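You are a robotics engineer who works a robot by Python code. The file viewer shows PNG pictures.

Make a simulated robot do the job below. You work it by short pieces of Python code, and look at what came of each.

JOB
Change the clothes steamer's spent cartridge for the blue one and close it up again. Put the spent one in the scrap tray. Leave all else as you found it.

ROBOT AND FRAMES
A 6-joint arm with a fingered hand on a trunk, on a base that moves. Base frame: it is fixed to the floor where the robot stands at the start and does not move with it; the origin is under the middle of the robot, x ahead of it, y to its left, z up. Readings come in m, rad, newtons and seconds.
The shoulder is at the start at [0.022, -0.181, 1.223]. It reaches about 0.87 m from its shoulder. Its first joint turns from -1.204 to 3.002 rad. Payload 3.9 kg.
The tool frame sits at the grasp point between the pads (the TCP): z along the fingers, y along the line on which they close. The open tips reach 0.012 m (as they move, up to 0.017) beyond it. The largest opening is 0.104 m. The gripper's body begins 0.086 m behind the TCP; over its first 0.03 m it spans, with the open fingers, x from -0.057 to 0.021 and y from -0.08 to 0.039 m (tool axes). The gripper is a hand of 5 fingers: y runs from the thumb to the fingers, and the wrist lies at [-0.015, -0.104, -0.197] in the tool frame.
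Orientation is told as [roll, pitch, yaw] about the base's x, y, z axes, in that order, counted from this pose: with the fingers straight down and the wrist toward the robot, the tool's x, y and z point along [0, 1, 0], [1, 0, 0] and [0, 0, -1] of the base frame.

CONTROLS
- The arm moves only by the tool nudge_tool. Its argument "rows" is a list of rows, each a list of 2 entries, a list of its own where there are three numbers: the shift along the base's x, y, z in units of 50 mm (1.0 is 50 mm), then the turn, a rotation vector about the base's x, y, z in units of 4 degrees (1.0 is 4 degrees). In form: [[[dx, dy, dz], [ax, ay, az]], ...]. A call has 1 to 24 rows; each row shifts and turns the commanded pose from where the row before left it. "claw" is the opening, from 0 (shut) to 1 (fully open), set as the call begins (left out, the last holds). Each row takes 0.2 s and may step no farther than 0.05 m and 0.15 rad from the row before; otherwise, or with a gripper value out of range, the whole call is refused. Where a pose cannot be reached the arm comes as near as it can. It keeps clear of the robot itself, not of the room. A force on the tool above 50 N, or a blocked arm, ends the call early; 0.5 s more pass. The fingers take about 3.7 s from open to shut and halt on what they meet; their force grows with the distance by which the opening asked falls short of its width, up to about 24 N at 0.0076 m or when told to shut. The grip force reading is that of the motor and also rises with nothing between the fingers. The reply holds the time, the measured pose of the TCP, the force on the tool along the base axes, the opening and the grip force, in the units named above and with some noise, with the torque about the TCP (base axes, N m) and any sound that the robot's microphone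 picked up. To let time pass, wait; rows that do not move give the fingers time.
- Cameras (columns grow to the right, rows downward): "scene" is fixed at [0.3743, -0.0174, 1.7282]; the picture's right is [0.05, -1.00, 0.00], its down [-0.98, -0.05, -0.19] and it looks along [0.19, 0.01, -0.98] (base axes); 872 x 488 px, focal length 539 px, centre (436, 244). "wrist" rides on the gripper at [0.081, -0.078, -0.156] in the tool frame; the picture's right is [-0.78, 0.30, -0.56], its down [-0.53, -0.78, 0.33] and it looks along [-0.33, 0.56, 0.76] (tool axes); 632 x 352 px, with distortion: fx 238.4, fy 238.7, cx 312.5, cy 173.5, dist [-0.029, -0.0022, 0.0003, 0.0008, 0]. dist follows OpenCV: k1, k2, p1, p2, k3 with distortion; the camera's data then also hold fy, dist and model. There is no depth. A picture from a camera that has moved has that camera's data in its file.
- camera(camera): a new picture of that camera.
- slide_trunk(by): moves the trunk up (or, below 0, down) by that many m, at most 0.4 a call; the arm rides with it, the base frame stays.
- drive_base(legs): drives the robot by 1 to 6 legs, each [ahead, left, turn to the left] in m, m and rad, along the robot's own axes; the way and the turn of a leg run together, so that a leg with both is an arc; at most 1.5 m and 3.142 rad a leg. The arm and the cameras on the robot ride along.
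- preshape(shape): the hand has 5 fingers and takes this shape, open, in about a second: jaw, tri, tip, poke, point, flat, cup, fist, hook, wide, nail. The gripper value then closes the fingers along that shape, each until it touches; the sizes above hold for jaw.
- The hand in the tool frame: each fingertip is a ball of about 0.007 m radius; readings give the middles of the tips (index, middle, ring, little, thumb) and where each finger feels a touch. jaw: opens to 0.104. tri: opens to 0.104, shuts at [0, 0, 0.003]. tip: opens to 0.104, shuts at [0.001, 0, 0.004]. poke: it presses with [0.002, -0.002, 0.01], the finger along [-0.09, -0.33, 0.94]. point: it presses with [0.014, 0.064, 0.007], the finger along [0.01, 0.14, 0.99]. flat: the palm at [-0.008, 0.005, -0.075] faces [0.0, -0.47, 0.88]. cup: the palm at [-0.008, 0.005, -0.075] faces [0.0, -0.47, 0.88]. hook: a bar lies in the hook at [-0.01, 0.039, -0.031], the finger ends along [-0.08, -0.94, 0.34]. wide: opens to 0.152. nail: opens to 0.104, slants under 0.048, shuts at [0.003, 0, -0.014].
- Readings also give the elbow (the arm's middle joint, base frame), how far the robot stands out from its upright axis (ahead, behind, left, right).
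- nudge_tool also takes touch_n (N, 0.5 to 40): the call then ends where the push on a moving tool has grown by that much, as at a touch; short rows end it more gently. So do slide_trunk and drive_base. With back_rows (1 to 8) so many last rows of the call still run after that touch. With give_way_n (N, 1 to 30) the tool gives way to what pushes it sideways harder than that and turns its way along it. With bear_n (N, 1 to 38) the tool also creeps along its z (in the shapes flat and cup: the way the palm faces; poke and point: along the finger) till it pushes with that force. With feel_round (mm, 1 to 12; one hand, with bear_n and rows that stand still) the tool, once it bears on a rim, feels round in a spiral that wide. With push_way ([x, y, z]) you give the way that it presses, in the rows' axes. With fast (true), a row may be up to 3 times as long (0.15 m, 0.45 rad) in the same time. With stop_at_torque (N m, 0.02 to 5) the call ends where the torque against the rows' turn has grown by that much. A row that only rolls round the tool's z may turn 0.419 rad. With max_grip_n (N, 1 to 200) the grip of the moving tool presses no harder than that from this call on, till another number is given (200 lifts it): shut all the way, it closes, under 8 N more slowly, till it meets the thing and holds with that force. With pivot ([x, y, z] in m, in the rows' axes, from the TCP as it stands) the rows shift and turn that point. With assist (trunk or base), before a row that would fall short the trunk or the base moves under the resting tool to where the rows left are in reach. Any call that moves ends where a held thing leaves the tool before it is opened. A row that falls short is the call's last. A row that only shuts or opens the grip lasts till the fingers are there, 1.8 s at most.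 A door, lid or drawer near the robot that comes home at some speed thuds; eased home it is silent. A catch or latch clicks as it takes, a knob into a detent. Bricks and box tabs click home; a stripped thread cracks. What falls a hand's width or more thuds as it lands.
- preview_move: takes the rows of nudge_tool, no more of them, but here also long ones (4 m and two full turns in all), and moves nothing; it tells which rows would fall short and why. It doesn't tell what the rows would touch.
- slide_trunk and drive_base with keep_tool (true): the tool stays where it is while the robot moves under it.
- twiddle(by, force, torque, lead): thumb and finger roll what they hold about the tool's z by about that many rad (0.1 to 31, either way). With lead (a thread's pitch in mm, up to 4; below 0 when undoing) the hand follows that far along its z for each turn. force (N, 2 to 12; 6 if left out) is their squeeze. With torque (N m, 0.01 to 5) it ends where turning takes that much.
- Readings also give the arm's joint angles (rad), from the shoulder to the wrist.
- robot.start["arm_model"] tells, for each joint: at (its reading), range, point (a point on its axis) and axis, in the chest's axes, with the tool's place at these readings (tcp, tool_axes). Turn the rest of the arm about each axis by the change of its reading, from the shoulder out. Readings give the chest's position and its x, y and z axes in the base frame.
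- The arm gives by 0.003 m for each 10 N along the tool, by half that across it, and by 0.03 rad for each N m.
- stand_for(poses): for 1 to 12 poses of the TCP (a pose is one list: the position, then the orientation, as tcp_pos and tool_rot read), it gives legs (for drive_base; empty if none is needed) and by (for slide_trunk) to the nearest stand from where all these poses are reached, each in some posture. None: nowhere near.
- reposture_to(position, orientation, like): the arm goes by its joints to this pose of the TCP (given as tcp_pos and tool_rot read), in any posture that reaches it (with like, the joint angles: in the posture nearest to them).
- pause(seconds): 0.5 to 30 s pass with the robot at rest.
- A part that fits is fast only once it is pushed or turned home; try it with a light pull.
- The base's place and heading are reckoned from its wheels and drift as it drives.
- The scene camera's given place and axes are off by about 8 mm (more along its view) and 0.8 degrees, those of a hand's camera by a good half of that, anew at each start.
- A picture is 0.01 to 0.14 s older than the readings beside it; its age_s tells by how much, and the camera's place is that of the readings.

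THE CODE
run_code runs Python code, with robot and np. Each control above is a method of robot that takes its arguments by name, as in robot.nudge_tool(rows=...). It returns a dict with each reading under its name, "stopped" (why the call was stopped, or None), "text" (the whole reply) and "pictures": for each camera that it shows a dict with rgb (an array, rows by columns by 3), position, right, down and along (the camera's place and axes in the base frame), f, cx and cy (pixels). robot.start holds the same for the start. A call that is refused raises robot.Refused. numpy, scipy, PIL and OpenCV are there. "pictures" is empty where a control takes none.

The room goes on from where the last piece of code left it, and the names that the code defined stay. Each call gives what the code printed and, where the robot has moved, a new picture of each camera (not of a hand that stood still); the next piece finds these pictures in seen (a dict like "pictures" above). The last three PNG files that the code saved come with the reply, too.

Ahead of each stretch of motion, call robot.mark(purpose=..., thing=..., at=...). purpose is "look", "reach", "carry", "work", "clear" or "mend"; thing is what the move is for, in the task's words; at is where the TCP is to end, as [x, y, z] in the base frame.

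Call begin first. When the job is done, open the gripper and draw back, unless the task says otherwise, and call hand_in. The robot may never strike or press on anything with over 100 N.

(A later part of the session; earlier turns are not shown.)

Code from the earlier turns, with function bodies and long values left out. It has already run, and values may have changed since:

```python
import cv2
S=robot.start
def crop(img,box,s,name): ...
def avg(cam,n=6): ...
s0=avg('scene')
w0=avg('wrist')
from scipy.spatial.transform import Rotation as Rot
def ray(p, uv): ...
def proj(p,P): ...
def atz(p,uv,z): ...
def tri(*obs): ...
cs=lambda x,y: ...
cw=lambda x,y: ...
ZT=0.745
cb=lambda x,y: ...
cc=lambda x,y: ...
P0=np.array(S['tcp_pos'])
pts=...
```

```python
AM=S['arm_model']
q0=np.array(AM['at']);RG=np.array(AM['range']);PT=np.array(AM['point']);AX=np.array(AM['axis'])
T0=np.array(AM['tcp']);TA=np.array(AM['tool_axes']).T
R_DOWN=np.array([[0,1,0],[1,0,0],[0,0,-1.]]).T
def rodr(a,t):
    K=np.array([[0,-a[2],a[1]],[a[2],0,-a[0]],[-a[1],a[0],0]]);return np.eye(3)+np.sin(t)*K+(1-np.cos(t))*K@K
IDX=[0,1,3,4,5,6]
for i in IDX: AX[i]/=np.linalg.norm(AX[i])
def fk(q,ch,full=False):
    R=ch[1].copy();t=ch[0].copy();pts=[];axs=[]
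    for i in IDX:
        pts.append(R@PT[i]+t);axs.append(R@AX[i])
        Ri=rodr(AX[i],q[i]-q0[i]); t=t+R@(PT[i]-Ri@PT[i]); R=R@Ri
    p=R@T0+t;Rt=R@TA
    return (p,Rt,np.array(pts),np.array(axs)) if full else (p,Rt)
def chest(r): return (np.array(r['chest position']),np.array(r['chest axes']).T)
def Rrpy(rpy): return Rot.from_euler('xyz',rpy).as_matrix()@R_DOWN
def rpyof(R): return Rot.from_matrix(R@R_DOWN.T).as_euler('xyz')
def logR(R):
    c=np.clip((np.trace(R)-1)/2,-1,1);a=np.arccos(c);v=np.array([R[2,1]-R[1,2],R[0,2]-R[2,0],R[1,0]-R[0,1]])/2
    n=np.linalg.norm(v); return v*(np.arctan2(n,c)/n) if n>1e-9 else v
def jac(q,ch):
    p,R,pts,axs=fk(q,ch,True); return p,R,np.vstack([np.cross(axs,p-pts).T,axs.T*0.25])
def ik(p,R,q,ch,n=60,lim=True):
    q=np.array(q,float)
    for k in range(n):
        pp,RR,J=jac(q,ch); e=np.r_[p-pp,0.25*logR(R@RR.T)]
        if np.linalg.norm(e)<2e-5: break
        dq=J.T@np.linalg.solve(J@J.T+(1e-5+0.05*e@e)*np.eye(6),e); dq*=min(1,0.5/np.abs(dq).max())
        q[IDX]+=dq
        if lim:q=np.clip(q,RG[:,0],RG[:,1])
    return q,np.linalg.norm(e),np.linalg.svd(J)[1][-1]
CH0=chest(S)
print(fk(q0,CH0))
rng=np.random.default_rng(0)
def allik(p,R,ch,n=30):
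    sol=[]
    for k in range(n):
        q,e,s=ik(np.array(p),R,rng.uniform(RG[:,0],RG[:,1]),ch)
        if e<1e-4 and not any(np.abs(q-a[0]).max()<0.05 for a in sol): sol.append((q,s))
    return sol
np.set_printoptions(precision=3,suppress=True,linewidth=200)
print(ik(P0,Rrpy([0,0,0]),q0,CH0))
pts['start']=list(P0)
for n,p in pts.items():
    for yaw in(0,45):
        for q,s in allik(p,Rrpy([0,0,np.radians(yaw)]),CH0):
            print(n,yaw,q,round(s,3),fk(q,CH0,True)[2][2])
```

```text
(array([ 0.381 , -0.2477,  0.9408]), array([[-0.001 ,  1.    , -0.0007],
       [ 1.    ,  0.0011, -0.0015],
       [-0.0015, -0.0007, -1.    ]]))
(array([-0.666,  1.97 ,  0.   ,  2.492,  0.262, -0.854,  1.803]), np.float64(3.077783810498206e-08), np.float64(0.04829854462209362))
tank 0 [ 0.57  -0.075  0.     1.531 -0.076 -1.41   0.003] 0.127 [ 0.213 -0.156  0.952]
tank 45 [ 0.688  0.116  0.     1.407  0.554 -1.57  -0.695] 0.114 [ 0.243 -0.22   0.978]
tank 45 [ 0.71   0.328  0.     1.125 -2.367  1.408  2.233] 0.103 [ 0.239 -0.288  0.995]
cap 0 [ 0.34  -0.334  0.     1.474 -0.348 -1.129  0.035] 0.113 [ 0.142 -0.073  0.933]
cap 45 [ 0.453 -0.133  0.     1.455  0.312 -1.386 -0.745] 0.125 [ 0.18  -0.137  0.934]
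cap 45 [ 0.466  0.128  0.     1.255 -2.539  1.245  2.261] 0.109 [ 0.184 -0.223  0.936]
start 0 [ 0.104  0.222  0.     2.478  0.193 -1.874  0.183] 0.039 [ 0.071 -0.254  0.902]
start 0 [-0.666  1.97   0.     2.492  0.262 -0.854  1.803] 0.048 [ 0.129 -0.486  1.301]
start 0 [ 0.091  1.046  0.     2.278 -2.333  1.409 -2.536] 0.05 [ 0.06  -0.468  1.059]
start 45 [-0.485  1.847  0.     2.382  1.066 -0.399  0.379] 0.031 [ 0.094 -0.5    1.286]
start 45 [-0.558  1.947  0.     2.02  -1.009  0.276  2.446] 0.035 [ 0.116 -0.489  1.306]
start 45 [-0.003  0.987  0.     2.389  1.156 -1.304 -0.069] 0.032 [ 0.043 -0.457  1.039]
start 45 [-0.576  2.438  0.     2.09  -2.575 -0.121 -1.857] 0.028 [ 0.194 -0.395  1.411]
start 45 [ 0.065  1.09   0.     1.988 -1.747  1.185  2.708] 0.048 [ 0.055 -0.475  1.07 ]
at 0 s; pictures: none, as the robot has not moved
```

```python
import time
TH=np.radians(26.3);NV=np.array([np.cos(TH),np.sin(TH),0]);LV=np.array([-np.sin(TH),np.cos(TH),0])
print('edge',NV@[0.3142,0.2045,0],NV@[0.5874,-0.3615,0])
for n,p in pts.items(): print(n,round(NV@p,3),round(LV@p,3))
def chest_at(x,y,h,dz):
    Rz=rodr([0,0,1],h); return (Rz@CH0[0]+[x,y,dz],Rz@CH0[1])
QN=np.array([0.57,0.1,0,1.5,0,-1.4,0])
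def margin(q): return min((q-RG[:,0])[IDX].min(),(RG[:,1]-q)[IDX].min())
groups=dict(st=[[0.488,0.188,0.83],[0.488,0.188,1.04]],blue=[[0.738,-0.015,0.81],[0.738,-0.015,0.9]],tray=[[0.775,-0.155,0.82]])
def score(ch,g,h):
    best=(-1,None)
    for yaw in h+np.radians([-50,-30,-10,10,30]):
        m=9;q=QN
        for p in g:
            q,e,s=ik(np.array(p),Rrpy([0,0,yaw]),q,ch,n=15)
            if e>1e-3: m=-1;break
            m=min(m,margin(q),s*4)
        if m>best[0]:best=(round(m,3),round(np.degrees(yaw)))
    return best
t=time.time();res=[]
for h in(26,40,55,70):
  for a in(0.0,0.035,0.07):
    for l in(-0.25,-0.18,-0.12,-0.06,0,0.06,0.12):
      for dz in(0,0.07):
        b=NV*a+LV*l;ch=chest_at(b[0],b[1],np.radians(h),dz)
        sc_=[]
        for g in groups.values():
            sc_.append(score(ch,g,np.radians(h)))
            if sc_[-1][0]<0:break
        res.append((min(s[0] for s in sc_),h,a,l,dz,sc_))
res.sort(key=lambda r:-r[0])
for r in res[:25]:print(r)
print(time.time()-t)
```

```text
edge 0.37228409495002174 0.366425893724292
hi 0.521 -0.048
knob 0.521 -0.048
well 0.521 -0.048
blue 0.655 -0.34
bluehi 0.655 -0.34
tray 0.628 -0.489
tank 0.449 -0.445
cap 0.449 -0.333
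start 0.231 -0.394
(np.float64(0.168), 55, 0.0, -0.06, 0.07, [(np.float64(0.168), 85), (np.float64(0.305), 5), (np.float64(0.241), 5)])
(np.float64(0.168), 55, 0.0, 0, 0.07, [(np.float64(0.168), 85), (np.float64(0.226), 5), (np.float64(0.191), 5)])
(np.float64(0.155), 40, 0.035, 0.12, 0, [(np.float64(0.155), 70), (np.float64(0.31), -10), (np.float64(0.203), -10)])
(np.float64(0.154), 70, 0.0, -0.25, 0.07, [(np.float64(0.193), 60), (np.float64(0.251), 20), (np.float64(0.154), 100)])
(np.float64(0.146), 40, 0.0, 0.06, 0.07, [(np.float64(0.177), 10), (np.float64(0.306), -10), (np.float64(0.146), -10)])
(np.float64(0.132), 55, 0.0, -0.12, 0.07, [(np.float64(0.132), 45), (np.float64(0.376), 5), (np.float64(0.304), 5)])
(np.float64(0.122), 55, 0.035, -0.06, 0.07, [(np.float64(0.122), 85), (np.float64(0.232), 5), (np.float64(0.18), 5)])
(np.float64(0.116), 40, 0.0, 0, 0.07, [(np.float64(0.116), 50), (np.float64(0.375), 10), (np.float64(0.285), -10)])
(np.float64(0.101), 40, 0.035, 0.06, 0.07, [(np.float64(0.101), 70), (np.float64(0.395), -10), (np.float64(0.257), -10)])
(np.float64(0.101), 55, 0.035, 0, 0.07, [(np.float64(0.101), 85), (np.float64(0.154), 85), (np.float64(0.157), 45)])
(np.float64(0.097), 55, 0.0, -0.18, 0.07, [(np.float64(0.097), 85), (np.float64(0.436), 5), (np.float64(0.372), 5)])
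(np.float64(0.095), 40, 0.07, 0.12, 0.07, [(np.float64(0.095), 70), (np.float64(0.331), -10), (np.float64(0.204), -10)])
(np.float64(0.094), 55, 0.0, 0, 0, [(np.float64(0.144), 85), (np.float64(0.144), 85), (np.float64(0.094), 45)])
(np.float64(0.088), 70, 0.035, -0.25, 0.07, [(np.float64(0.143), 60), (np.float64(0.195), 20), (np.float64(0.088), 100)])
(np.float64(0.087), 40, 0.0, -0.06, 0.07, [(np.float64(0.087), 70), (np.float64(0.425), 10), (np.float64(0.368), -10)])
(np.float64(0.083), 40, 0.0, 0.12, 0, [(np.float64(0.208), 70), (np.float64(0.307), -10), (np.float64(0.083), -10)])
(np.float64(0.079), 40, 0.07, 0.06, 0.07, [(np.float64(0.079), 70), (np.float64(0.375), -10), (np.float64(0.294), -10)])
(np.float64(0.077), 40, 0.035, 0.12, 0.07, [(np.float64(0.178), 70), (np.float64(0.322), -10), (np.float64(0.077), -10)])
(np.float64(0.073), 70, 0.0, -0.18, 0.07, [(np.float64(0.25), 100), (np.float64(0.073), 100), (np.float64(0.133), 100)])
(np.float64(0.07), 55, 0.0, 0.06, 0.07, [(np.float64(0.07), 25), (np.float64(0.149), 5), (np.float64(0.143), 5)])
(np.float64(0.069), 40, 0.035, 0, 0.07, [(np.float64(0.069), 50), (np.float64(0.436), -10), (np.float64(0.347), -10)])
(np.float64(0.059), 55, 0.0, -0.25, 0.07, [(np.float64(0.059), 85), (np.float64(0.465), 25), (np.float64(0.439), 5)])
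(np.float64(0.059), 55, 0.035, -0.12, 0.07, [(np.float64(0.059), 65), (np.float64(0.327), 5), (np.float64(0.251), 5)])
(np.float64(0.055), 55, 0.0, -0.25, 0, [(np.float64(0.055), 85), (np.float64(0.411), 25), (np.float64(0.336), 5)])
(np.float64(0.054), 55, 0.07, -0.06, 0.07, [(np.float64(0.054), 85), (np.float64(0.121), 5), (np.float64(0.148), 85)])
5.436374664306641
at 0 s; pictures: none, as the robot has not moved
```

```python
def show(h,a,l,dz,P,yaws):
    b=NV*a+LV*l;ch=chest_at(b[0],b[1],np.radians(h),dz)
    print('== stand',h,a,l,dz,'shoulder',ch[0]+ch[1]@PT[1])
    for n,p in P.items():
        for yaw in yaws:
            q,e,s=ik(np.array(p),Rrpy([0,0,np.radians(yaw)]),QN,ch)
            f=fk(q,ch,True)[2]
            print(n,yaw,q[IDX],'e%.3f s%.3f'%(e,s),'elb',f[2],'wr',f[4])
PP=dict(hi=[0.488,0.188,1.02],knob=[0.488,0.188,0.94],well=[0.488,0.188,0.83],blue=[0.738,-0.015,0.81],tray=[0.775,-0.155,0.82],cap=[0.58,-0.06,0.77],tank=[0.56,-0.16,0.87])
show(40,0,0.06,0.1,PP,[10,40,60])
show(26,0.03,0.15,0.1,PP,[0,26,50])
show(50,0.0,0.0,0.1,PP,[10,40,60])
```

```text
== stand 40 0 0.06 0.1 shoulder [ 0.107 -0.071  1.323]
hi 10 [ 0.372 -0.217  1.983 -0.519 -1.689  0.303] e0.000 s0.099 elb [0.162 0.069 1.026] wr [0.388 0.155 1.217]
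hi 40 [ 0.343 -0.     2.096 -0.    -1.748  0.   ] e0.000 s0.082 elb [0.203 0.01  1.015] wr [0.418 0.109 1.217]
hi 60 [ 0.344  0.182  2.105  0.387 -1.755 -0.147] e0.000 s0.076 elb [ 0.241 -0.037  1.021] wr [0.449 0.09  1.217]
knob 10 [ 0.231 -0.191  1.87  -0.485 -1.459  0.408] e0.000 s0.109 elb [0.135 0.035 1.009] wr [0.388 0.155 1.137]
knob 40 [ 0.203 -0.     1.976 -0.    -1.488  0.   ] e0.000 s0.099 elb [ 0.169 -0.018  1.001] wr [0.418 0.109 1.137]
knob 60 [ 0.217  0.153  1.98   0.345 -1.519 -0.232] e0.000 s0.094 elb [ 0.205 -0.055  1.006] wr [0.449 0.09  1.137]
well 10 [ 0.134 -0.146  1.606 -0.481 -1.136  0.573] e0.000 s0.110 elb [0.121 0.004 0.999] wr [0.388 0.155 1.027]
well 40 [ 0.109 -0.     1.713 -0.    -1.131  0.   ] e0.000 s0.116 elb [ 0.146 -0.038  0.995] wr [0.418 0.109 1.027]
well 60 [ 0.136  0.115  1.716  0.33  -1.195 -0.348] e0.000 s0.115 elb [ 0.177 -0.062  0.998] wr [0.449 0.09  1.027]
blue 10 [ 0.558  0.489  0.79   0.271 -0.744  0.262] e0.000 s0.061 elb [ 0.337 -0.081  1.083] wr [ 0.638 -0.048  1.007]
blue 40 [ 0.752  0.575  0.509  0.866 -0.793 -0.73 ] e0.000 s0.018 elb [ 0.378 -0.078  1.131] wr [ 0.668 -0.094  1.007]
blue 60 [ 1.022  0.588  0.097  1.034 -0.953 -1.368] e0.042 s0.023 elb [ 0.413 -0.054  1.193] wr [ 0.67  -0.097  1.015]
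tray 10 [ 0.535  0.697  0.684  0.65  -0.72  -0.039] e0.011 s0.013 elb [ 0.355 -0.14   1.113] wr [ 0.653 -0.171  1.019]
tray 40 [ 0.814  0.75   0.303  1.171 -0.904 -1.093] e0.067 s0.039 elb [ 0.397 -0.122  1.17 ] wr [ 0.665 -0.201  1.021]
tray 60 [ 0.914  0.758  0.178  1.191 -1.118 -1.489] e0.102 s0.026 elb [ 0.409 -0.115  1.191] wr [ 0.666 -0.202  1.029]
cap 10 [-0.13   0.549  1.497  0.15  -0.787  0.693] e0.000 s0.096 elb [ 0.203 -0.216  1.04 ] wr [ 0.48  -0.093  0.967]
cap 40 [-0.138  0.698  1.48   0.769 -0.675 -0.093] e0.000 s0.071 elb [ 0.231 -0.244  1.068] wr [ 0.51  -0.139  0.967]
cap 60 [-0.055  0.767  1.378  1.198 -0.788 -0.696] e0.000 s0.067 elb [ 0.259 -0.243  1.083] wr [ 0.541 -0.158  0.967]
tank 10 [-0.854  1.324  1.784  0.138 -0.484  1.606] e0.039 s0.010 elb [ 0.279 -0.345  1.249] wr [ 0.457 -0.182  1.052]
tank 40 [-0.864  1.382  1.413 -0.582  0.158  1.964] e0.029 s0.004 elb [ 0.292 -0.339  1.261] wr [ 0.493 -0.24   1.051]
tank 60 [-0.845  1.706  1.436  2.862 -0.355 -1.611] e0.050 s0.006 elb [ 0.359 -0.287  1.328] wr [ 0.533 -0.264  1.07 ]
== stand 26 0.03 0.15 0.1 shoulder [ 0.06  -0.005  1.323]
hi 0 [ 0.391 -0.315  1.938 -0.572 -1.637  0.237] e0.000 s0.101 elb [0.136 0.146 1.037] wr [0.384 0.173 1.217]
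hi 26 [ 0.381 -0.149  2.038 -0.143 -1.723 -0.067] e0.000 s0.090 elb [0.161 0.098 1.024] wr [0.401 0.129 1.217]
hi 50 [ 0.396  0.048  2.053  0.301 -1.788 -0.262] e0.000 s0.082 elb [0.194 0.042 1.023] wr [0.432 0.098 1.217]
knob 0 [ 0.253 -0.279  1.827 -0.53  -1.417  0.341] e0.000 s0.110 elb [0.105 0.118 1.018] wr [0.384 0.173 1.137]
knob 26 [ 0.241 -0.13   1.925 -0.117 -1.472 -0.045] e0.000 s0.104 elb [0.125 0.074 1.007] wr [0.401 0.129 1.137]
knob 50 [ 0.268  0.041  1.934  0.285 -1.55  -0.332] e0.000 s0.099 elb [0.158 0.027 1.007] wr [0.432 0.098 1.137]
well 0 [ 0.16  -0.215  1.566 -0.516 -1.104  0.511] e0.000 s0.107 elb [0.089 0.087 1.005] wr [0.384 0.173 1.027]
well 26 [ 0.145 -0.099  1.666 -0.094 -1.12  -0.01 ] e0.000 s0.115 elb [0.102 0.051 0.998] wr [0.401 0.129 1.027]
well 50 [ 0.183  0.032  1.675  0.294 -1.22  -0.43 ] e0.000 s0.117 elb [0.132 0.018 0.999] wr [0.432 0.098 1.027]
blue 0 [ 0.993  0.337  0.138  0.091 -0.468  0.178] e0.112 s0.020 elb [0.352 0.015 1.165] wr [ 0.62  -0.031  1.014]
blue 26 [ 0.781  0.41   0.607  0.569 -0.804 -0.468] e0.033 s0.020 elb [ 0.321 -0.025  1.118] wr [ 0.617 -0.06   1.021]
blue 50 [ 0.703  0.468  0.784  0.855 -1.013 -0.917] e0.061 s0.006 elb [ 0.309 -0.05   1.107] wr [ 0.613 -0.077  1.03 ]
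tray 0 [ 0.638  0.543  0.736  0.389 -0.711  0.073] e0.061 s0.004 elb [ 0.299 -0.079  1.105] wr [ 0.599 -0.137  1.036]
tray 26 [ 0.633  0.61   0.779  0.815 -0.812 -0.571] e0.085 s0.006 elb [ 0.301 -0.099  1.114] wr [ 0.6   -0.162  1.04 ]
tray 50 [ 0.767  0.628  0.613  1.028 -1.071 -1.165] e0.124 s0.023 elb [ 0.324 -0.093  1.142] wr [ 0.615 -0.173  1.047]
cap 0 [ 0.133  0.433  1.295  0.158 -0.81   0.469] e0.000 s0.097 elb [ 0.171 -0.106  1.026] wr [ 0.476 -0.075  0.967]
cap 26 [ 0.15   0.545  1.278  0.677 -0.788 -0.213] e0.000 s0.079 elb [ 0.188 -0.134  1.045] wr [ 0.493 -0.119  0.967]
cap 50 [ 0.274  0.609  1.112  1.082 -0.948 -0.869] e0.000 s0.067 elb [ 0.225 -0.136  1.065] wr [ 0.524 -0.15   0.967]
tank 0 [-0.21   0.928  1.648  0.497 -0.827  0.717] e0.000 s0.071 elb [ 0.157 -0.253  1.123] wr [ 0.456 -0.175  1.067]
tank 26 [-0.215  1.055  1.58   1.045 -0.669  0.013] e0.000 s0.058 elb [ 0.174 -0.27   1.158] wr [ 0.473 -0.219  1.067]
tank 50 [-0.035  1.053  1.392  1.508 -0.889 -0.764] e0.000 s0.060 elb [ 0.201 -0.256  1.157] wr [ 0.504 -0.25   1.067]
== stand 50 0.0 0.0 0.1 shoulder [ 0.153 -0.099  1.323]
hi 10 [ 0.338 -0.179  2.024 -0.581 -1.738  0.433] e0.000 s0.096 elb [0.187 0.032 1.02 ] wr [0.388 0.155 1.217]
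hi 40 [ 0.284  0.037  2.163 -0.072 -1.763  0.141] e0.000 s0.075 elb [ 0.232 -0.025  1.009] wr [0.418 0.109 1.217]
hi 60 [ 0.259  0.25   2.195  0.336 -1.736  0.026] e0.000 s0.066 elb [ 0.278 -0.078  1.016] wr [0.449 0.09  1.217]
knob 10 [ 0.191 -0.159  1.909 -0.545 -1.511  0.559] e0.000 s0.107 elb [ 0.163 -0.007  1.004] wr [0.388 0.155 1.137]
knob 40 [ 0.136  0.032  2.038 -0.078 -1.492  0.163] e0.000 s0.094 elb [ 0.2   -0.06   0.996] wr [0.418 0.109 1.137]
knob 60 [ 0.126  0.205  2.063  0.278 -1.487 -0.051] e0.000 s0.086 elb [ 0.241 -0.1    1.002] wr [0.449 0.09  1.137]
well 10 [ 0.091 -0.119  1.644 -0.544 -1.194  0.747] e0.000 s0.111 elb [ 0.152 -0.04   0.996] wr [0.388 0.155 1.027]
well 40 [ 0.039  0.024  1.768 -0.095 -1.126  0.195] e0.000 s0.114 elb [ 0.177 -0.083  0.992] wr [0.418 0.109 1.027]
well 60 [ 0.045  0.148  1.794  0.245 -1.151 -0.151] e0.000 s0.112 elb [ 0.21  -0.108  0.996] wr [0.449 0.09  1.027]
blue 10 [ 0.24   0.612  1.122  0.253 -0.83   0.608] e0.000 s0.086 elb [ 0.351 -0.159  1.063] wr [ 0.638 -0.048  1.007]
blue 40 [ 0.265  0.723  1.066  0.847 -0.771 -0.221] e0.000 s0.062 elb [ 0.374 -0.176  1.087] wr [ 0.668 -0.094  1.007]
blue 60 [ 0.432  0.753  0.835  1.181 -0.918 -0.862] e0.000 s0.042 elb [ 0.403 -0.154  1.111] wr [ 0.699 -0.113  1.007]
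tray 10 [ 0.132  0.863  0.967  0.687 -0.649  0.367] e0.000 s0.051 elb [ 0.377 -0.224  1.111] wr [ 0.675 -0.188  1.017]
tray 40 [ 0.41   0.914  0.598  1.353 -0.791 -0.824] e0.000 s0.019 elb [ 0.418 -0.191  1.145] wr [ 0.705 -0.234  1.017]
tray 60 [ 0.489  0.913  0.535  1.492 -1.079 -1.257] e0.066 s0.030 elb [ 0.427 -0.181  1.153] wr [ 0.71  -0.226  1.019]
cap 10 [-0.345  0.605  1.63   0.003 -0.811  1.056] e0.000 s0.097 elb [ 0.249 -0.279  1.06 ] wr [ 0.48  -0.093  0.967]
cap 40 [-0.412  0.767  1.625  0.493 -0.533  0.395] e0.000 s0.065 elb [ 0.279 -0.307  1.096] wr [ 0.51  -0.139  0.967]
cap 60 [-0.386  0.881  1.589  1.067 -0.519 -0.296] e0.000 s0.052 elb [ 0.31  -0.31   1.119] wr [ 0.541 -0.158  0.967]
tank 10 [-0.904  1.114  1.903 -0.056 -0.69   1.737] e0.074 s0.008 elb [ 0.316 -0.368  1.214] wr [ 0.442 -0.157  1.025]
tank 40 [-1.026  1.407  1.577 -0.543 -0.147  2.096] e0.062 s0.001 elb [ 0.382 -0.335  1.271] wr [ 0.509 -0.191  1.03 ]
tank 60 [-1.083  1.383  1.504  0.104  0.216  1.159] e0.063 s0.014 elb [ 0.375 -0.341  1.27 ] wr [ 0.537 -0.251  1.02 ]
at 0 s; pictures: none, as the robot has not moved
```

```python
def W(n,l,z): return NV*n+LV*l+np.array([0,0,z])
def NL(p): return np.array([NV@p,LV@p,p[2]])
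print([NL(atz(s0,cb(*c),0.81)) for c in[(1010,560),(225,810),(690,795),(560,305)]])
print([NL(atz(s0,cb(*c),0.955)) for c in[(680,330),(740,460),(838,125),(985,450)]])
PP=dict(hi=(W(.521,-.048,1.02),40),well=(W(.521,-.048,.83),40),front=(W(.39,-.18,1.02),26),front2=(W(.42,-.28,1.0),15),tank=(W(.47,-.32,.87),15),cap=(W(.48,-.44,.77),0),caphi=(W(.48,-.42,.93),0),blue=(W(.655,-.34,.81),15),bluehi=(W(.655,-.34,.95),15),tray=(W(.64,-.47,.81),5))
for h,a,l,dz in[(45,0,0,.08),(42,0,0.04,.08),(38,0.0,0.06,.07),(35,0.02,0.08,.08),(45,0,0.04,.06)]:
    b=NV*a+LV*l;ch=chest_at(b[0],b[1],np.radians(h),dz);print('==',h,a,l,dz)
    for n,(p,yaw) in PP.items():
        q,e,s=ik(p,Rrpy([0,0,np.radians(yaw)]),QN,ch)
        pr=rodr([0,0,1],-np.radians(h))@(p-b)-[0,0,dz]
        sf=robot.stand_for(poses=[list(pr)+[0,0,np.radians(yaw-h)]])
        print(n,yaw,q[IDX],'e%.3f s%.3f'%(e,s),sf['text'].replace('\n',' '))
```

```text
[array([ 0.471, -0.211,  0.81 ]), array([0.494, 0.021, 0.81 ]), array([ 0.445, -0.101,  0.81 ]), array([ 0.593, -0.12 ,  0.81 ])]
[array([ 0.533, -0.154,  0.955]), array([ 0.497, -0.156,  0.955]), array([ 0.566, -0.21 ,  0.955]), array([ 0.476, -0.211,  0.955])]
== 45 0 0 0.08
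hi 40 [ 0.391 -0.121  2.104 -0.172 -1.799 -0.005] e0.000 s0.082 legs: [] by: 0.0
well 40 [ 0.112 -0.081  1.764 -0.13  -1.185  0.074] e0.000 s0.114 legs: [[-0.075, 0.0, 0.0]] by: 0.0
front 26 [-0.349  0.802  2.513  0.24  -1.675  0.972] e0.086 s0.015 legs: [] by: 0.0
front2 15 [-0.663  1.48   2.513  0.308 -1.303  1.686] e0.074 s0.006 legs: [] by: 0.1
tank 15 [-0.599  1.083  2.036  0.187 -0.911  1.313] e0.000 s0.028 legs: [] by: 0.0
cap 0 [-0.397  0.832  1.523  0.173 -0.711  1.183] e0.000 s0.078 legs: [] by: 0.0
caphi 0 [-0.708  1.515  2.051  0.541 -0.904  1.661] e0.116 s0.039 legs: [] by: 0.1
blue 15 [ 0.353  0.545  1.127  0.287 -0.883  0.39 ] e0.000 s0.089 legs: [] by: -0.1
bluehi 15 [ 0.339  0.732  1.513  0.422 -1.248  0.495] e0.000 s0.087 legs: [] by: 0.0
tray 5 [ 0.377  0.715  0.887  0.456 -0.755  0.379] e0.000 s0.059 legs: [[0.0, -0.075, 0.0]] by: -0.1
== 42 0 0.04 0.08
hi 40 [ 0.384 -0.03   2.121 -0.051 -1.813  0.007] e0.000 s0.078 legs: [] by: 0.0
well 40 [ 0.109 -0.02   1.775 -0.04  -1.193  0.032] e0.000 s0.114 legs: [] by: 0.0
front 26 [-0.348  0.923  2.513  0.284 -1.601  1.021] e0.072 s0.008 legs: [] by: 0.1
front2 15 [-0.276  0.855  2.46   0.397 -1.658  1.005] e0.098 s0.014 legs: [[0.0, 0.0, -0.262]] by: 0.0
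tank 15 [-0.589  1.144  1.964  0.256 -0.811  1.266] e0.000 s0.026 legs: [] by: 0.0
cap 0 [-0.299  0.831  1.422  0.283 -0.665  1.   ] e0.000 s0.073 legs: [[0.075, 0.0, 0.0]] by: 0.0
caphi 0 [-0.296  1.04   1.902  0.574 -1.168  1.073] e0.112 s0.018 legs: [] by: 0.1
blue 15 [ 0.451  0.542  0.994  0.348 -0.84   0.248] e0.000 s0.077 legs: [] by: -0.2
bluehi 15 [ 0.424  0.712  1.404  0.45  -1.215  0.372] e0.000 s0.088 legs: [] by: -0.1
tray 5 [ 0.626  0.682  0.566  0.515 -0.671  0.098] e0.000 s0.029 legs: [[0.075, -0.15, 0.0]] by: 0.0
== 38 0.0 0.06 0.07
hi 40 [ 0.434 -0.063  2.092 -0.041 -1.835 -0.054] e0.000 s0.080 legs: [] by: 0.0
well 40 [ 0.149 -0.043  1.77  -0.017 -1.228 -0.044] e0.000 s0.115 legs: [] by: 0.0
front 26 [-0.223  0.888  2.513  0.409 -1.639  0.915] e0.060 s0.009 legs: [] by: 0.1
front2 15 [-0.143  0.842  2.395  0.457 -1.707  0.911] e0.091 s0.009 legs: [] by: 0.1
tank 15 [-0.403  1.022  1.946  0.374 -0.9    0.973] e0.000 s0.044 legs: [] by: 0.0
cap 0 [-0.169  0.798  1.386  0.356 -0.71   0.808] e0.000 s0.077 legs: [[0.075, 0.0, 0.0]] by: 0.0
caphi 0 [-0.199  1.052  1.852  0.626 -1.148  0.956] e0.083 s0.013 legs: [] by: 0.1
blue 15 [ 0.568  0.494  0.898  0.344 -0.844  0.134] e0.000 s0.069 legs: [] by: -0.2
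bluehi 15 [ 0.557  0.627  1.312  0.41  -1.24   0.247] e0.000 s0.091 legs: [] by: -0.1
tray 5 [ 1.099  0.613  0.035  0.509 -0.471 -0.278] e0.009 s0.008 legs: [[0.075, -0.075, 0.0]] by: -0.1
== 35 0.02 0.08 0.08
hi 40 [ 0.388 -0.084  2.13  -0.029 -1.829 -0.102] e0.000 s0.077 legs: [] by: 0.0
well 40 [ 0.11  -0.056  1.789  0.006 -1.211 -0.102] e0.000 s0.114 legs: [] by: 0.0
front 26 [-0.5    1.322  2.513  0.53  -1.274  1.235] e0.052 s0.015 legs: [] by: 0.1
front2 15 [-0.17   0.834  2.377  0.445 -1.648  0.86 ] e0.092 s0.008 legs: [] by: 0.1
tank 15 [-0.378  0.973  1.923  0.391 -0.88   0.868] e0.000 s0.052 legs: [] by: 0.0
cap 0 [-0.124  0.765  1.337  0.388 -0.682  0.693] e0.000 s0.074 legs: [[0.0, -0.075, 0.0]] by: 0.0
caphi 0 [-0.253  1.105  1.83   0.64  -1.028  0.946] e0.065 s0.010 legs: [] by: 0.1
blue 15 [ 0.574  0.473  0.877  0.364 -0.822  0.071] e0.000 s0.067 legs: [] by: -0.2
bluehi 15 [ 0.55   0.603  1.312  0.419 -1.223  0.201] e0.000 s0.093 legs: [] by: -0.1
tray 5 [ 0.973  0.61   0.128  0.524 -0.524 -0.234] e0.107 s0.025 legs: [[0.075, -0.075, 0.0]] by: -0.1
== 45 0 0.04 0.06
hi 40 [ 0.392  0.074  2.186  0.019 -1.889  0.098] e0.000 s0.068 legs: [] by: 0.0
well 40 [ 0.081  0.049  1.865 -0.013 -1.258  0.102] e0.000 s0.110 legs: [] by: 0.0
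front 26 [-0.473  1.214  2.513  0.413 -1.599  1.338] e0.092 s0.008 legs: [] by: 0.1
front2 15 [-0.313  0.914  2.504  0.358 -1.701  1.1  ] e0.100 s0.020 legs: [[0.0, 0.0, -0.262]] by: 0.0
tank 15 [-0.84   1.466  2.026  0.238 -0.659  1.652] e0.071 s0.033 legs: [] by: 0.1
cap 0 [-0.497  0.985  1.503  0.265 -0.615  1.264] e0.000 s0.059 legs: [] by: 0.0
caphi 0 [-0.237  0.999  1.891  0.523 -1.367  1.1  ] e0.137 s0.013 legs: [] by: 0.1
blue 15 [ 0.343  0.64   1.131  0.404 -0.891  0.344] e0.000 s0.082 legs: [[0.075, -0.075, 0.0]] by: 0.0
bluehi 15 [ 0.321  0.856  1.491  0.551 -1.215  0.482] e0.000 s0.074 legs: [] by: -0.1
tray 5 [ 0.43   0.784  0.8    0.575 -0.749  0.252] e0.000 s0.047 legs: [[0.0, -0.075, 0.0]] by: -0.1
at 0 s; pictures: scene, wrist
```

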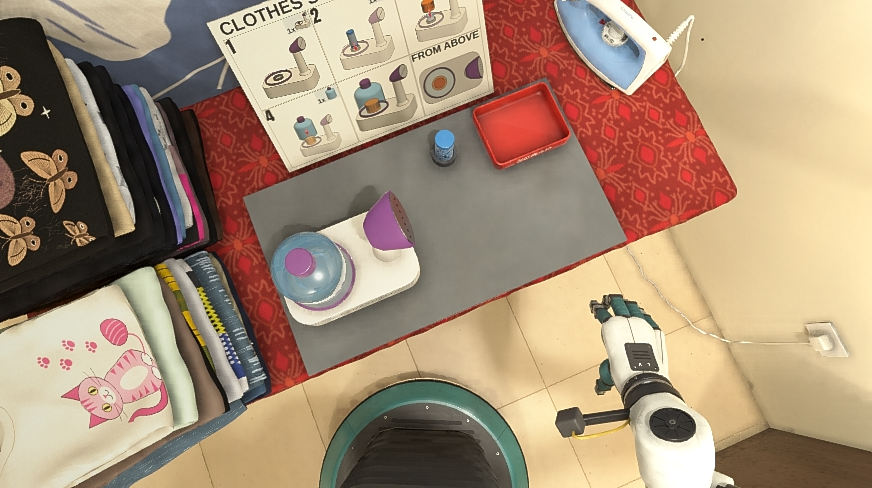

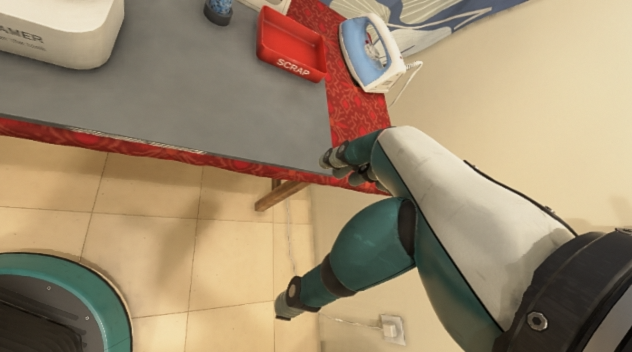

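```python
t=time.time()
ch=chest_at(0,0,0,0.06)
sg0=np.sign(np.linalg.det(jac(QN,ch)[2]))
for z in(1.05,1.0,0.9,0.8):
    print('z',z,' y:',np.arange(-0.05,-0.71,-0.05))
    for x in np.arange(0.75,0.29,-0.05):
        row=''
        for y in np.arange(-0.05,-0.71,-0.05):
            best=(0,0)
            for yaw in(-75,-60,-45,-30,-15,0,15,30):
                q,e,s=ik(np.array([x,y,z]),Rrpy([0,0,np.radians(yaw)]),QN,ch,n=14)
                if e<1e-3:
                    m=min(margin(q),4*s)
                    if m>best[0]:best=(m,yaw)
            row+=' %2d/%-3d'%(best[0]*100,best[1]) if best[0]>0 else '    .  '
        print('%.2f'%x,row)
print(time.time()-t)
```

```text
z 1.05  y: [-0.05 -0.1  -0.15 -0.2  -0.25 -0.3  -0.35 -0.4  -0.45 -0.5  -0.55 -0.6  -0.65 -0.7 ]
0.75   8/0   15/0   18/0   18/0   16/-15 11/-15    .      .      .      .      .      .      .      .  
0.70  16/30  25/30  31/30  35/15  37/-15 35/-15 31/-15 25/-30 17/-30    .      .      .      .      .  
0.65  11/30  22/30  34/30  39/15  42/0   44/-15 43/-30 39/-30 34/-30 27/-30 17/-30    .      .      .  
0.60   5/30  18/30  25/15  29/0   30/-30 31/0   36/0   40/-15 40/-30 37/-45 31/-45 22/-45  1/-45    .  
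0.55     .   13/30  16/15  20/-15 20/-30 24/30  32/15  33/0   33/-30 35/-45 35/-60 30/-60 23/-45  7/-45
0.50     .    2/30   6/15  14/-15 14/30  27/30  27/30  25/-15 26/-30 28/-45 28/-60 30/-75 27/-75 21/-60
0.45     .      .      .    8/-15 18/30  18/30  17/-15 17/-30 17/-45 13/-60 18/-60 22/-75 23/-75 22/-75
0.40     .      .      .    2/-15  6/30   3/0    3/-30  4/-45  2/-60    .    6/-75    .   10/30  10/-75
0.35     .      .      .      .    3/-45    .      .      .      .      .      .      .      .    6/30 
0.30     .      .      .      .      .      .      .      .      .      .      .      .      .      .  
z 1.0  y: [-0.05 -0.1  -0.15 -0.2  -0.25 -0.3  -0.35 -0.4  -0.45 -0.5  -0.55 -0.6  -0.65 -0.7 ]
0.75     .   11/0   15/0   14/0   13/-15  5/-15    .      .      .      .      .      .      .      .  
0.70  17/30  26/30  30/30  34/15  36/-15 34/-15 30/-15 24/-30 14/-30    .      .      .      .      .  
0.65  12/30  23/30  34/30  43/30  45/15  46/-15 43/-15 39/-30 34/-30 26/-30 14/-30    .      .      .  
0.60   6/30  19/30  33/30  37/15  41/0   43/0   46/-15 45/-30 42/-45 37/-45 31/-45 21/-45    .      .  
0.55     .   14/30  22/30  30/0   32/-15 36/15  38/0   38/-30 38/-45 39/-60 36/-60 30/-60 23/-45    .  
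0.50     .    8/30  17/15  23/0   25/30  31/30  31/-15 31/-30 31/-45 31/-45 33/-60 32/-75 27/-75 21/-60
0.45     .      .   11/15  16/0   24/30  22/0   21/-15 21/-30 22/-45 24/-60 22/-60 26/-75 25/-75 23/-75
0.40     .      .    3/15  10/0   15/-30 12/-15 15/-30 14/-45 13/-60  8/-75 12/-75  9/-75 11/30  14/-75
0.35     .      .      .      .    5/-30  4/-45  3/-45  0/-60    .      .      .      .      .    6/30 
0.30     .      .      .      .      .    1/-60    .      .      .      .      .      .      .    2/30 
z 0.9  y: [-0.05 -0.1  -0.15 -0.2  -0.25 -0.3  -0.35 -0.4  -0.45 -0.5  -0.55 -0.6  -0.65 -0.7 ]
0.75     .      .      .      .      .      .      .      .      .      .      .      .      .      .  
0.70  18/30  22/15  28/15  30/0   29/-15 26/-15 20/-15  9/-30    .      .      .      .      .      .  
0.65  14/30  24/30  34/30  40/15  44/0   43/-15 39/-15 34/-30 28/-30 17/-30    .      .      .      .  
0.60   9/30  21/30  33/30  46/30  51/15  50/0   49/-15 45/-30 41/-30 34/-30 25/-45  9/-45    .      .  
0.55   3/30  17/30  32/30  47/30  47/0   47/-15 49/-45 48/-45 45/-45 42/-45 36/-45 28/-45 15/-45    .  
0.50     .   12/30  30/30  40/30  41/0   44/-30 46/-45 44/-45 44/-60 42/-75 38/-60 34/-60 27/-60 14/-60
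0.45     .    6/30  28/30  34/15  37/-15 39/-45 39/-45 37/-45 38/-60 36/-75 36/-75 33/-75 30/-75 24/-60
0.40     .      .   25/30  26/30  30/-15 36/-45 32/-45 32/-60 29/-60 30/-75 27/-75 26/-75 25/-75 24/-75
0.35     .      .   13/30  13/0   21/-30 31/-60 29/-60 24/-60 22/-75 18/-75 12/-75  7/30  12/30  14/-75
0.30     .      .    0/30   0/0    8/-30 24/-75 19/-60 15/-75 11/-75    .      .      .    5/30   8/15 
z 0.8  y: [-0.05 -0.1  -0.15 -0.2  -0.25 -0.3  -0.35 -0.4  -0.45 -0.5  -0.55 -0.6  -0.65 -0.7 ]
0.75     .      .      .      .      .      .      .      .      .      .      .      .      .      .  
0.70     .      .      .      .      .      .      .      .      .      .      .      .      .      .  
0.65  18/30  26/30  30/15  34/0   33/0   30/-15 25/-15 16/-15    .      .      .      .      .      .  
0.60  14/30  24/30  34/30  40/30  44/0   44/0   43/-15 37/-30 31/-30 20/-30    .      .      .      .  
0.55   9/30  21/30  33/30  46/30  48/15  47/0   47/-15 46/-30 43/-30 36/-45 27/-45 10/-45    .      .  
0.50   4/30  18/30  32/30  47/30  46/0   47/-15 47/-60 47/-45 47/-45 45/-45 38/-45 29/-45 13/-45    .  
0.45     .   14/30  31/30  43/30  44/0   45/-30 48/-60 48/-75 47/-60 45/-45 42/-60 36/-60 28/-60 11/-60
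0.40     .    9/30  29/30  39/15  41/0   43/-30 46/-75 47/-75 45/-75 43/-75 41/-75 37/-75 32/-75 24/-60
0.35     .    3/30  27/30  36/15  37/-15 40/-30 45/-75 43/-75 40/-75 38/-75 36/-75 34/-75 32/-75 28/-75
0.30     .      .   25/30  26/15  32/-15 38/-45 41/-75 38/-75 34/-75 30/-75 27/-75 26/-75 25/-75 25/-75
8.957767009735107
at 0 s; pictures: none, as the robot has not moved
```

```python
crop(s0['rgb'],(600,200,872,488),4,'a.png')
crop(s0['rgb'],(150,60,420,300),5,'b.png')
print('corner',NL(atz(s0,(770,428),0)),NL(atz(s0,(718,450),0)),NL(atz(s0,(675,245),0)))
print('sheet BL',NL(atz(s0,cs(287,358),0.765)),'BR',NL(atz(s0,cs(940,102),0.765)),'stack',NL(atz(s0,(222,240),ZT)),NL(atz(s0,(205,150),ZT)))
PP=dict(hi=(W(.521,-.048,1.01),45),knob=(W(.521,-.048,.94),45),well=(W(.521,-.048,.83),42),tankhi=(W(.662,-.035,1.01),45),tank=(W(.662,-.035,.87),45),over=(W(.61,-.19,1.04),25),caphi=(W(.55,-.37,.93),-8),cap=(W(.5,-.385,.77),-10),blue=(W(.655,-.34,.81),-5),bluehi=(W(.655,-.34,.97),0),tray=(W(.635,-.47,.81),-15))
for h,a,l,dz in[(55,-.037,-.122,.06),(55,-.02,-.14,.04),(55,-.037,-.122,.0),(58,-.035,-.17,.03)]:
    b=NV*a+LV*l;ch=chest_at(b[0],b[1],np.radians(h),dz);print('==',h,a,l,dz,b)
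    for n,(p,yaw) in PP.items():
        q,e,s=ik(p,Rrpy([0,0,np.radians(yaw)]),QN,ch)
        pr=rodr([0,0,1],-np.radians(h))@(p-b)-[0,0,dz]
        sf=robot.stand_for(poses=[list(pr)+[0,0,np.radians(yaw-h)]])
        print(n,yaw,q[IDX],'e%.3f s%.3f'%(e,s),sf['text'].replace('\n',' '),NL(fk(q,ch,True)[2][2]))
```

```text
corner [-0.302 -1.023  0.   ] [-0.295 -0.846 -0.   ] [ 0.318 -1.028  0.   ]
sheet BL [ 0.733 -0.06   0.765] BR [ 0.727 -0.477  0.765] stack [0.668 0.105 0.745] [0.848 0.076 0.745]
== 55 -0.037 -0.122 0.06 [ 0.021 -0.126 -0.   ]
hi 45 [ 0.516 -0.167  1.915 -0.274 -1.736  0.065] e0.000 s0.101 legs: [] by: 0.0 [ 0.196 -0.138  1.006]
knob 45 [ 0.386 -0.155  1.842 -0.252 -1.536  0.102] e0.000 s0.110 legs: [] by: 0.0 [ 0.166 -0.16   0.985]
well 42 [ 0.262 -0.139  1.615 -0.282 -1.201  0.229] e0.000 s0.116 legs: [] by: 0.0 [ 0.135 -0.182  0.969]
tankhi 45 [ 0.835  0.031  1.324 -0.075 -1.475  0.143] e0.000 s0.120 legs: [] by: -0.1 [ 0.299 -0.156  1.071]
tank 45 [ 0.701  0.027  1.085 -0.087 -1.104  0.179] e0.000 s0.103 legs: [] by: -0.1 [ 0.272 -0.17   1.039]
over 25 [ 0.588  0.323  1.815  0.018 -1.781  0.447] e0.000 s0.094 legs: [] by: 0.0 [ 0.285 -0.272  1.03 ]
caphi -8 [-0.055  0.851  1.962  0.225 -1.592  1.335] e0.000 s0.050 legs: [] by: 0.0 [ 0.196 -0.485  1.063]
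cap -10 [-0.201  0.547  1.684 -0.102 -1.226  1.356] e0.000 s0.105 legs: [] by: 0.0 [ 0.117 -0.44   1.002]
blue -5 [ 0.384  0.448  1.169 -0.11  -1.152  0.999] e0.000 s0.102 legs: [] by: -0.1 [ 0.25  -0.335  1.012]
bluehi 0 [ 0.436  0.626  1.569  0.11  -1.555  0.859] e0.000 s0.089 legs: [] by: 0.0 [ 0.277 -0.378  1.046]
tray -15 [ 0.227  0.687  1.167  0.094 -1.11   1.146] e0.000 s0.087 legs: [] by: -0.1 [ 0.237 -0.418  1.037]
== 55 -0.02 -0.14 0.04 [ 0.044 -0.134 -0.   ]
hi 45 [ 0.548 -0.268  1.934 -0.378 -1.774  0.022] e0.000 s0.098 legs: [[0.0, 0.075, 0.0]] by: 0.0 [ 0.202 -0.125  0.998]
knob 45 [ 0.405 -0.251  1.876 -0.346 -1.58   0.064] e0.000 s0.106 legs: [[-0.075, 0.0, 0.0]] by: 0.0 [ 0.171 -0.149  0.973]
well 42 [ 0.26  -0.221  1.674 -0.355 -1.252  0.204] e0.000 s0.115 legs: [[0.0, 0.075, 0.0]] by: 0.0 [ 0.138 -0.178  0.954]
tankhi 45 [ 0.845 -0.025  1.377 -0.13  -1.539  0.148] e0.000 s0.125 legs: [] by: -0.1 [ 0.309 -0.157  1.054]
tank 45 [ 0.683 -0.022  1.181 -0.137 -1.183  0.192] e0.000 s0.112 legs: [] by: -0.1 [ 0.277 -0.176  1.015]
over 25 [ 0.625  0.249  1.864 -0.059 -1.865  0.415] e0.000 s0.092 legs: [] by: 0.0 [ 0.302 -0.264  1.011]
caphi -8 [-0.046  0.834  2.061  0.214 -1.698  1.345] e0.000 s0.043 legs: [] by: 0.0 [ 0.213 -0.499  1.039]
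cap -10 [-0.234  0.528  1.805 -0.124 -1.32   1.358] e0.000 s0.097 legs: [] by: 0.0 [ 0.123 -0.458  0.98 ]
blue -5 [ 0.336  0.434  1.322 -0.121 -1.264  1.011] e0.000 s0.111 legs: [] by: -0.1 [ 0.254 -0.355  0.984]
bluehi 0 [ 0.435  0.605  1.672  0.09  -1.656  0.869] e0.000 s0.085 legs: [] by: 0.0 [ 0.292 -0.39   1.023]
tray -15 [ 0.143  0.712  1.349  0.112 -1.223  1.207] e0.000 s0.091 legs: [] by: -0.1 [ 0.238 -0.452  1.017]
== 55 -0.037 -0.122 0.0 [ 0.021 -0.126 -0.   ]
hi 45 [ 0.654 -0.172  1.939 -0.292 -1.895  0.039] e0.000 s0.095 legs: [] by: 0.0 [ 0.227 -0.119  0.972]
knob 45 [ 0.496 -0.166  1.908 -0.27  -1.708  0.07 ] e0.000 s0.102 legs: [] by: 0.0 [ 0.192 -0.141  0.942]
well 42 [ 0.317 -0.158  1.749 -0.288 -1.383  0.18 ] e0.000 s0.116 legs: [] by: 0.0 [ 0.147 -0.169  0.916]
tankhi 45 [ 0.934  0.031  1.353 -0.074 -1.603  0.13 ] e0.000 s0.120 legs: [] by: -0.1 [ 0.316 -0.147  1.037]
tank 45 [ 0.739  0.029  1.22  -0.079 -1.276  0.161] e0.000 s0.114 legs: [] by: -0.1 [ 0.28  -0.166  0.988]
over 25 [ 0.727  0.327  1.825  0.021 -1.924  0.406] e0.000 s0.088 legs: [] by: 0.0 [ 0.314 -0.258  0.998]
caphi -8 [-0.076  1.094  2.081  0.445 -1.652  1.485] e0.000 s0.021 legs: [] by: 0.0 [ 0.221 -0.523  1.069]
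cap -10 [-0.252  0.694  1.881  0.021 -1.383  1.411] e0.000 s0.075 legs: [] by: 0.0 [ 0.131 -0.478  0.971]
blue -5 [ 0.384  0.505  1.349 -0.044 -1.331  0.966] e0.000 s0.105 legs: [] by: -0.1 [ 0.256 -0.351  0.96 ]
bluehi 0 [ 0.531  0.665  1.63   0.149 -1.696  0.822] e0.000 s0.079 legs: [] by: 0.0 [ 0.297 -0.378  1.007]
tray -15 [ 0.183  0.796  1.36   0.2   -1.269  1.167] e0.000 s0.080 legs: [] by: -0.1 [ 0.237 -0.448  0.998]
== 58 -0.035 -0.17 0.03 [ 0.044 -0.168 -0.   ]
hi 45 [ 0.608 -0.232  1.863 -0.375 -1.773  0.086] e0.000 s0.104 legs: [] by: 0.0 [ 0.207 -0.144  0.996]
knob 45 [ 0.468 -0.22   1.811 -0.351 -1.588  0.128] e0.000 s0.111 legs: [] by: -0.1 [ 0.177 -0.167  0.971]
well 42 [ 0.322 -0.198  1.618 -0.369 -1.27   0.268] e0.000 s0.118 legs: [[0.0, 0.075, 0.0]] by: 0.0 [ 0.145 -0.195  0.949]
tankhi 45 [ 0.907  0.     1.285 -0.136 -1.514  0.19 ] e0.000 s0.116 legs: [] by: -0.1 [ 0.31 -0.17  1.06]
tank 45 [ 0.748  0.     1.095 -0.147 -1.168  0.24 ] e0.000 s0.104 legs: [[0.075, 0.0, 0.0]] by: 0.0 [ 0.281 -0.188  1.02 ]
over 25 [ 0.675  0.252  1.806 -0.086 -1.867  0.437] e0.000 s0.096 legs: [] by: 0.0 [ 0.304 -0.271  1.011]
caphi -8 [ 0.011  0.806  2.048  0.194 -1.764  1.342] e0.000 s0.045 legs: [] by: 0.0 [ 0.223 -0.504  1.023]
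cap -10 [-0.204  0.521  1.817 -0.129 -1.386  1.38 ] e0.000 s0.095 legs: [] by: 0.0 [ 0.13  -0.475  0.967]
blue -5 [ 0.364  0.442  1.309 -0.128 -1.301  1.042] e0.000 s0.108 legs: [] by: -0.1 [ 0.257 -0.369  0.978]
bluehi 0 [ 0.475  0.603  1.643  0.068 -1.686  0.887] e0.000 s0.085 legs: [] by: 0.0 [ 0.298 -0.398  1.018]
tray -15 [ 0.144  0.729  1.37   0.117 -1.274  1.251] e0.000 s0.088 legs: [] by: -0.1 [ 0.241 -0.472  1.01 ]
at 0 s; pictures: scene, wrist, a.png, b.png
```

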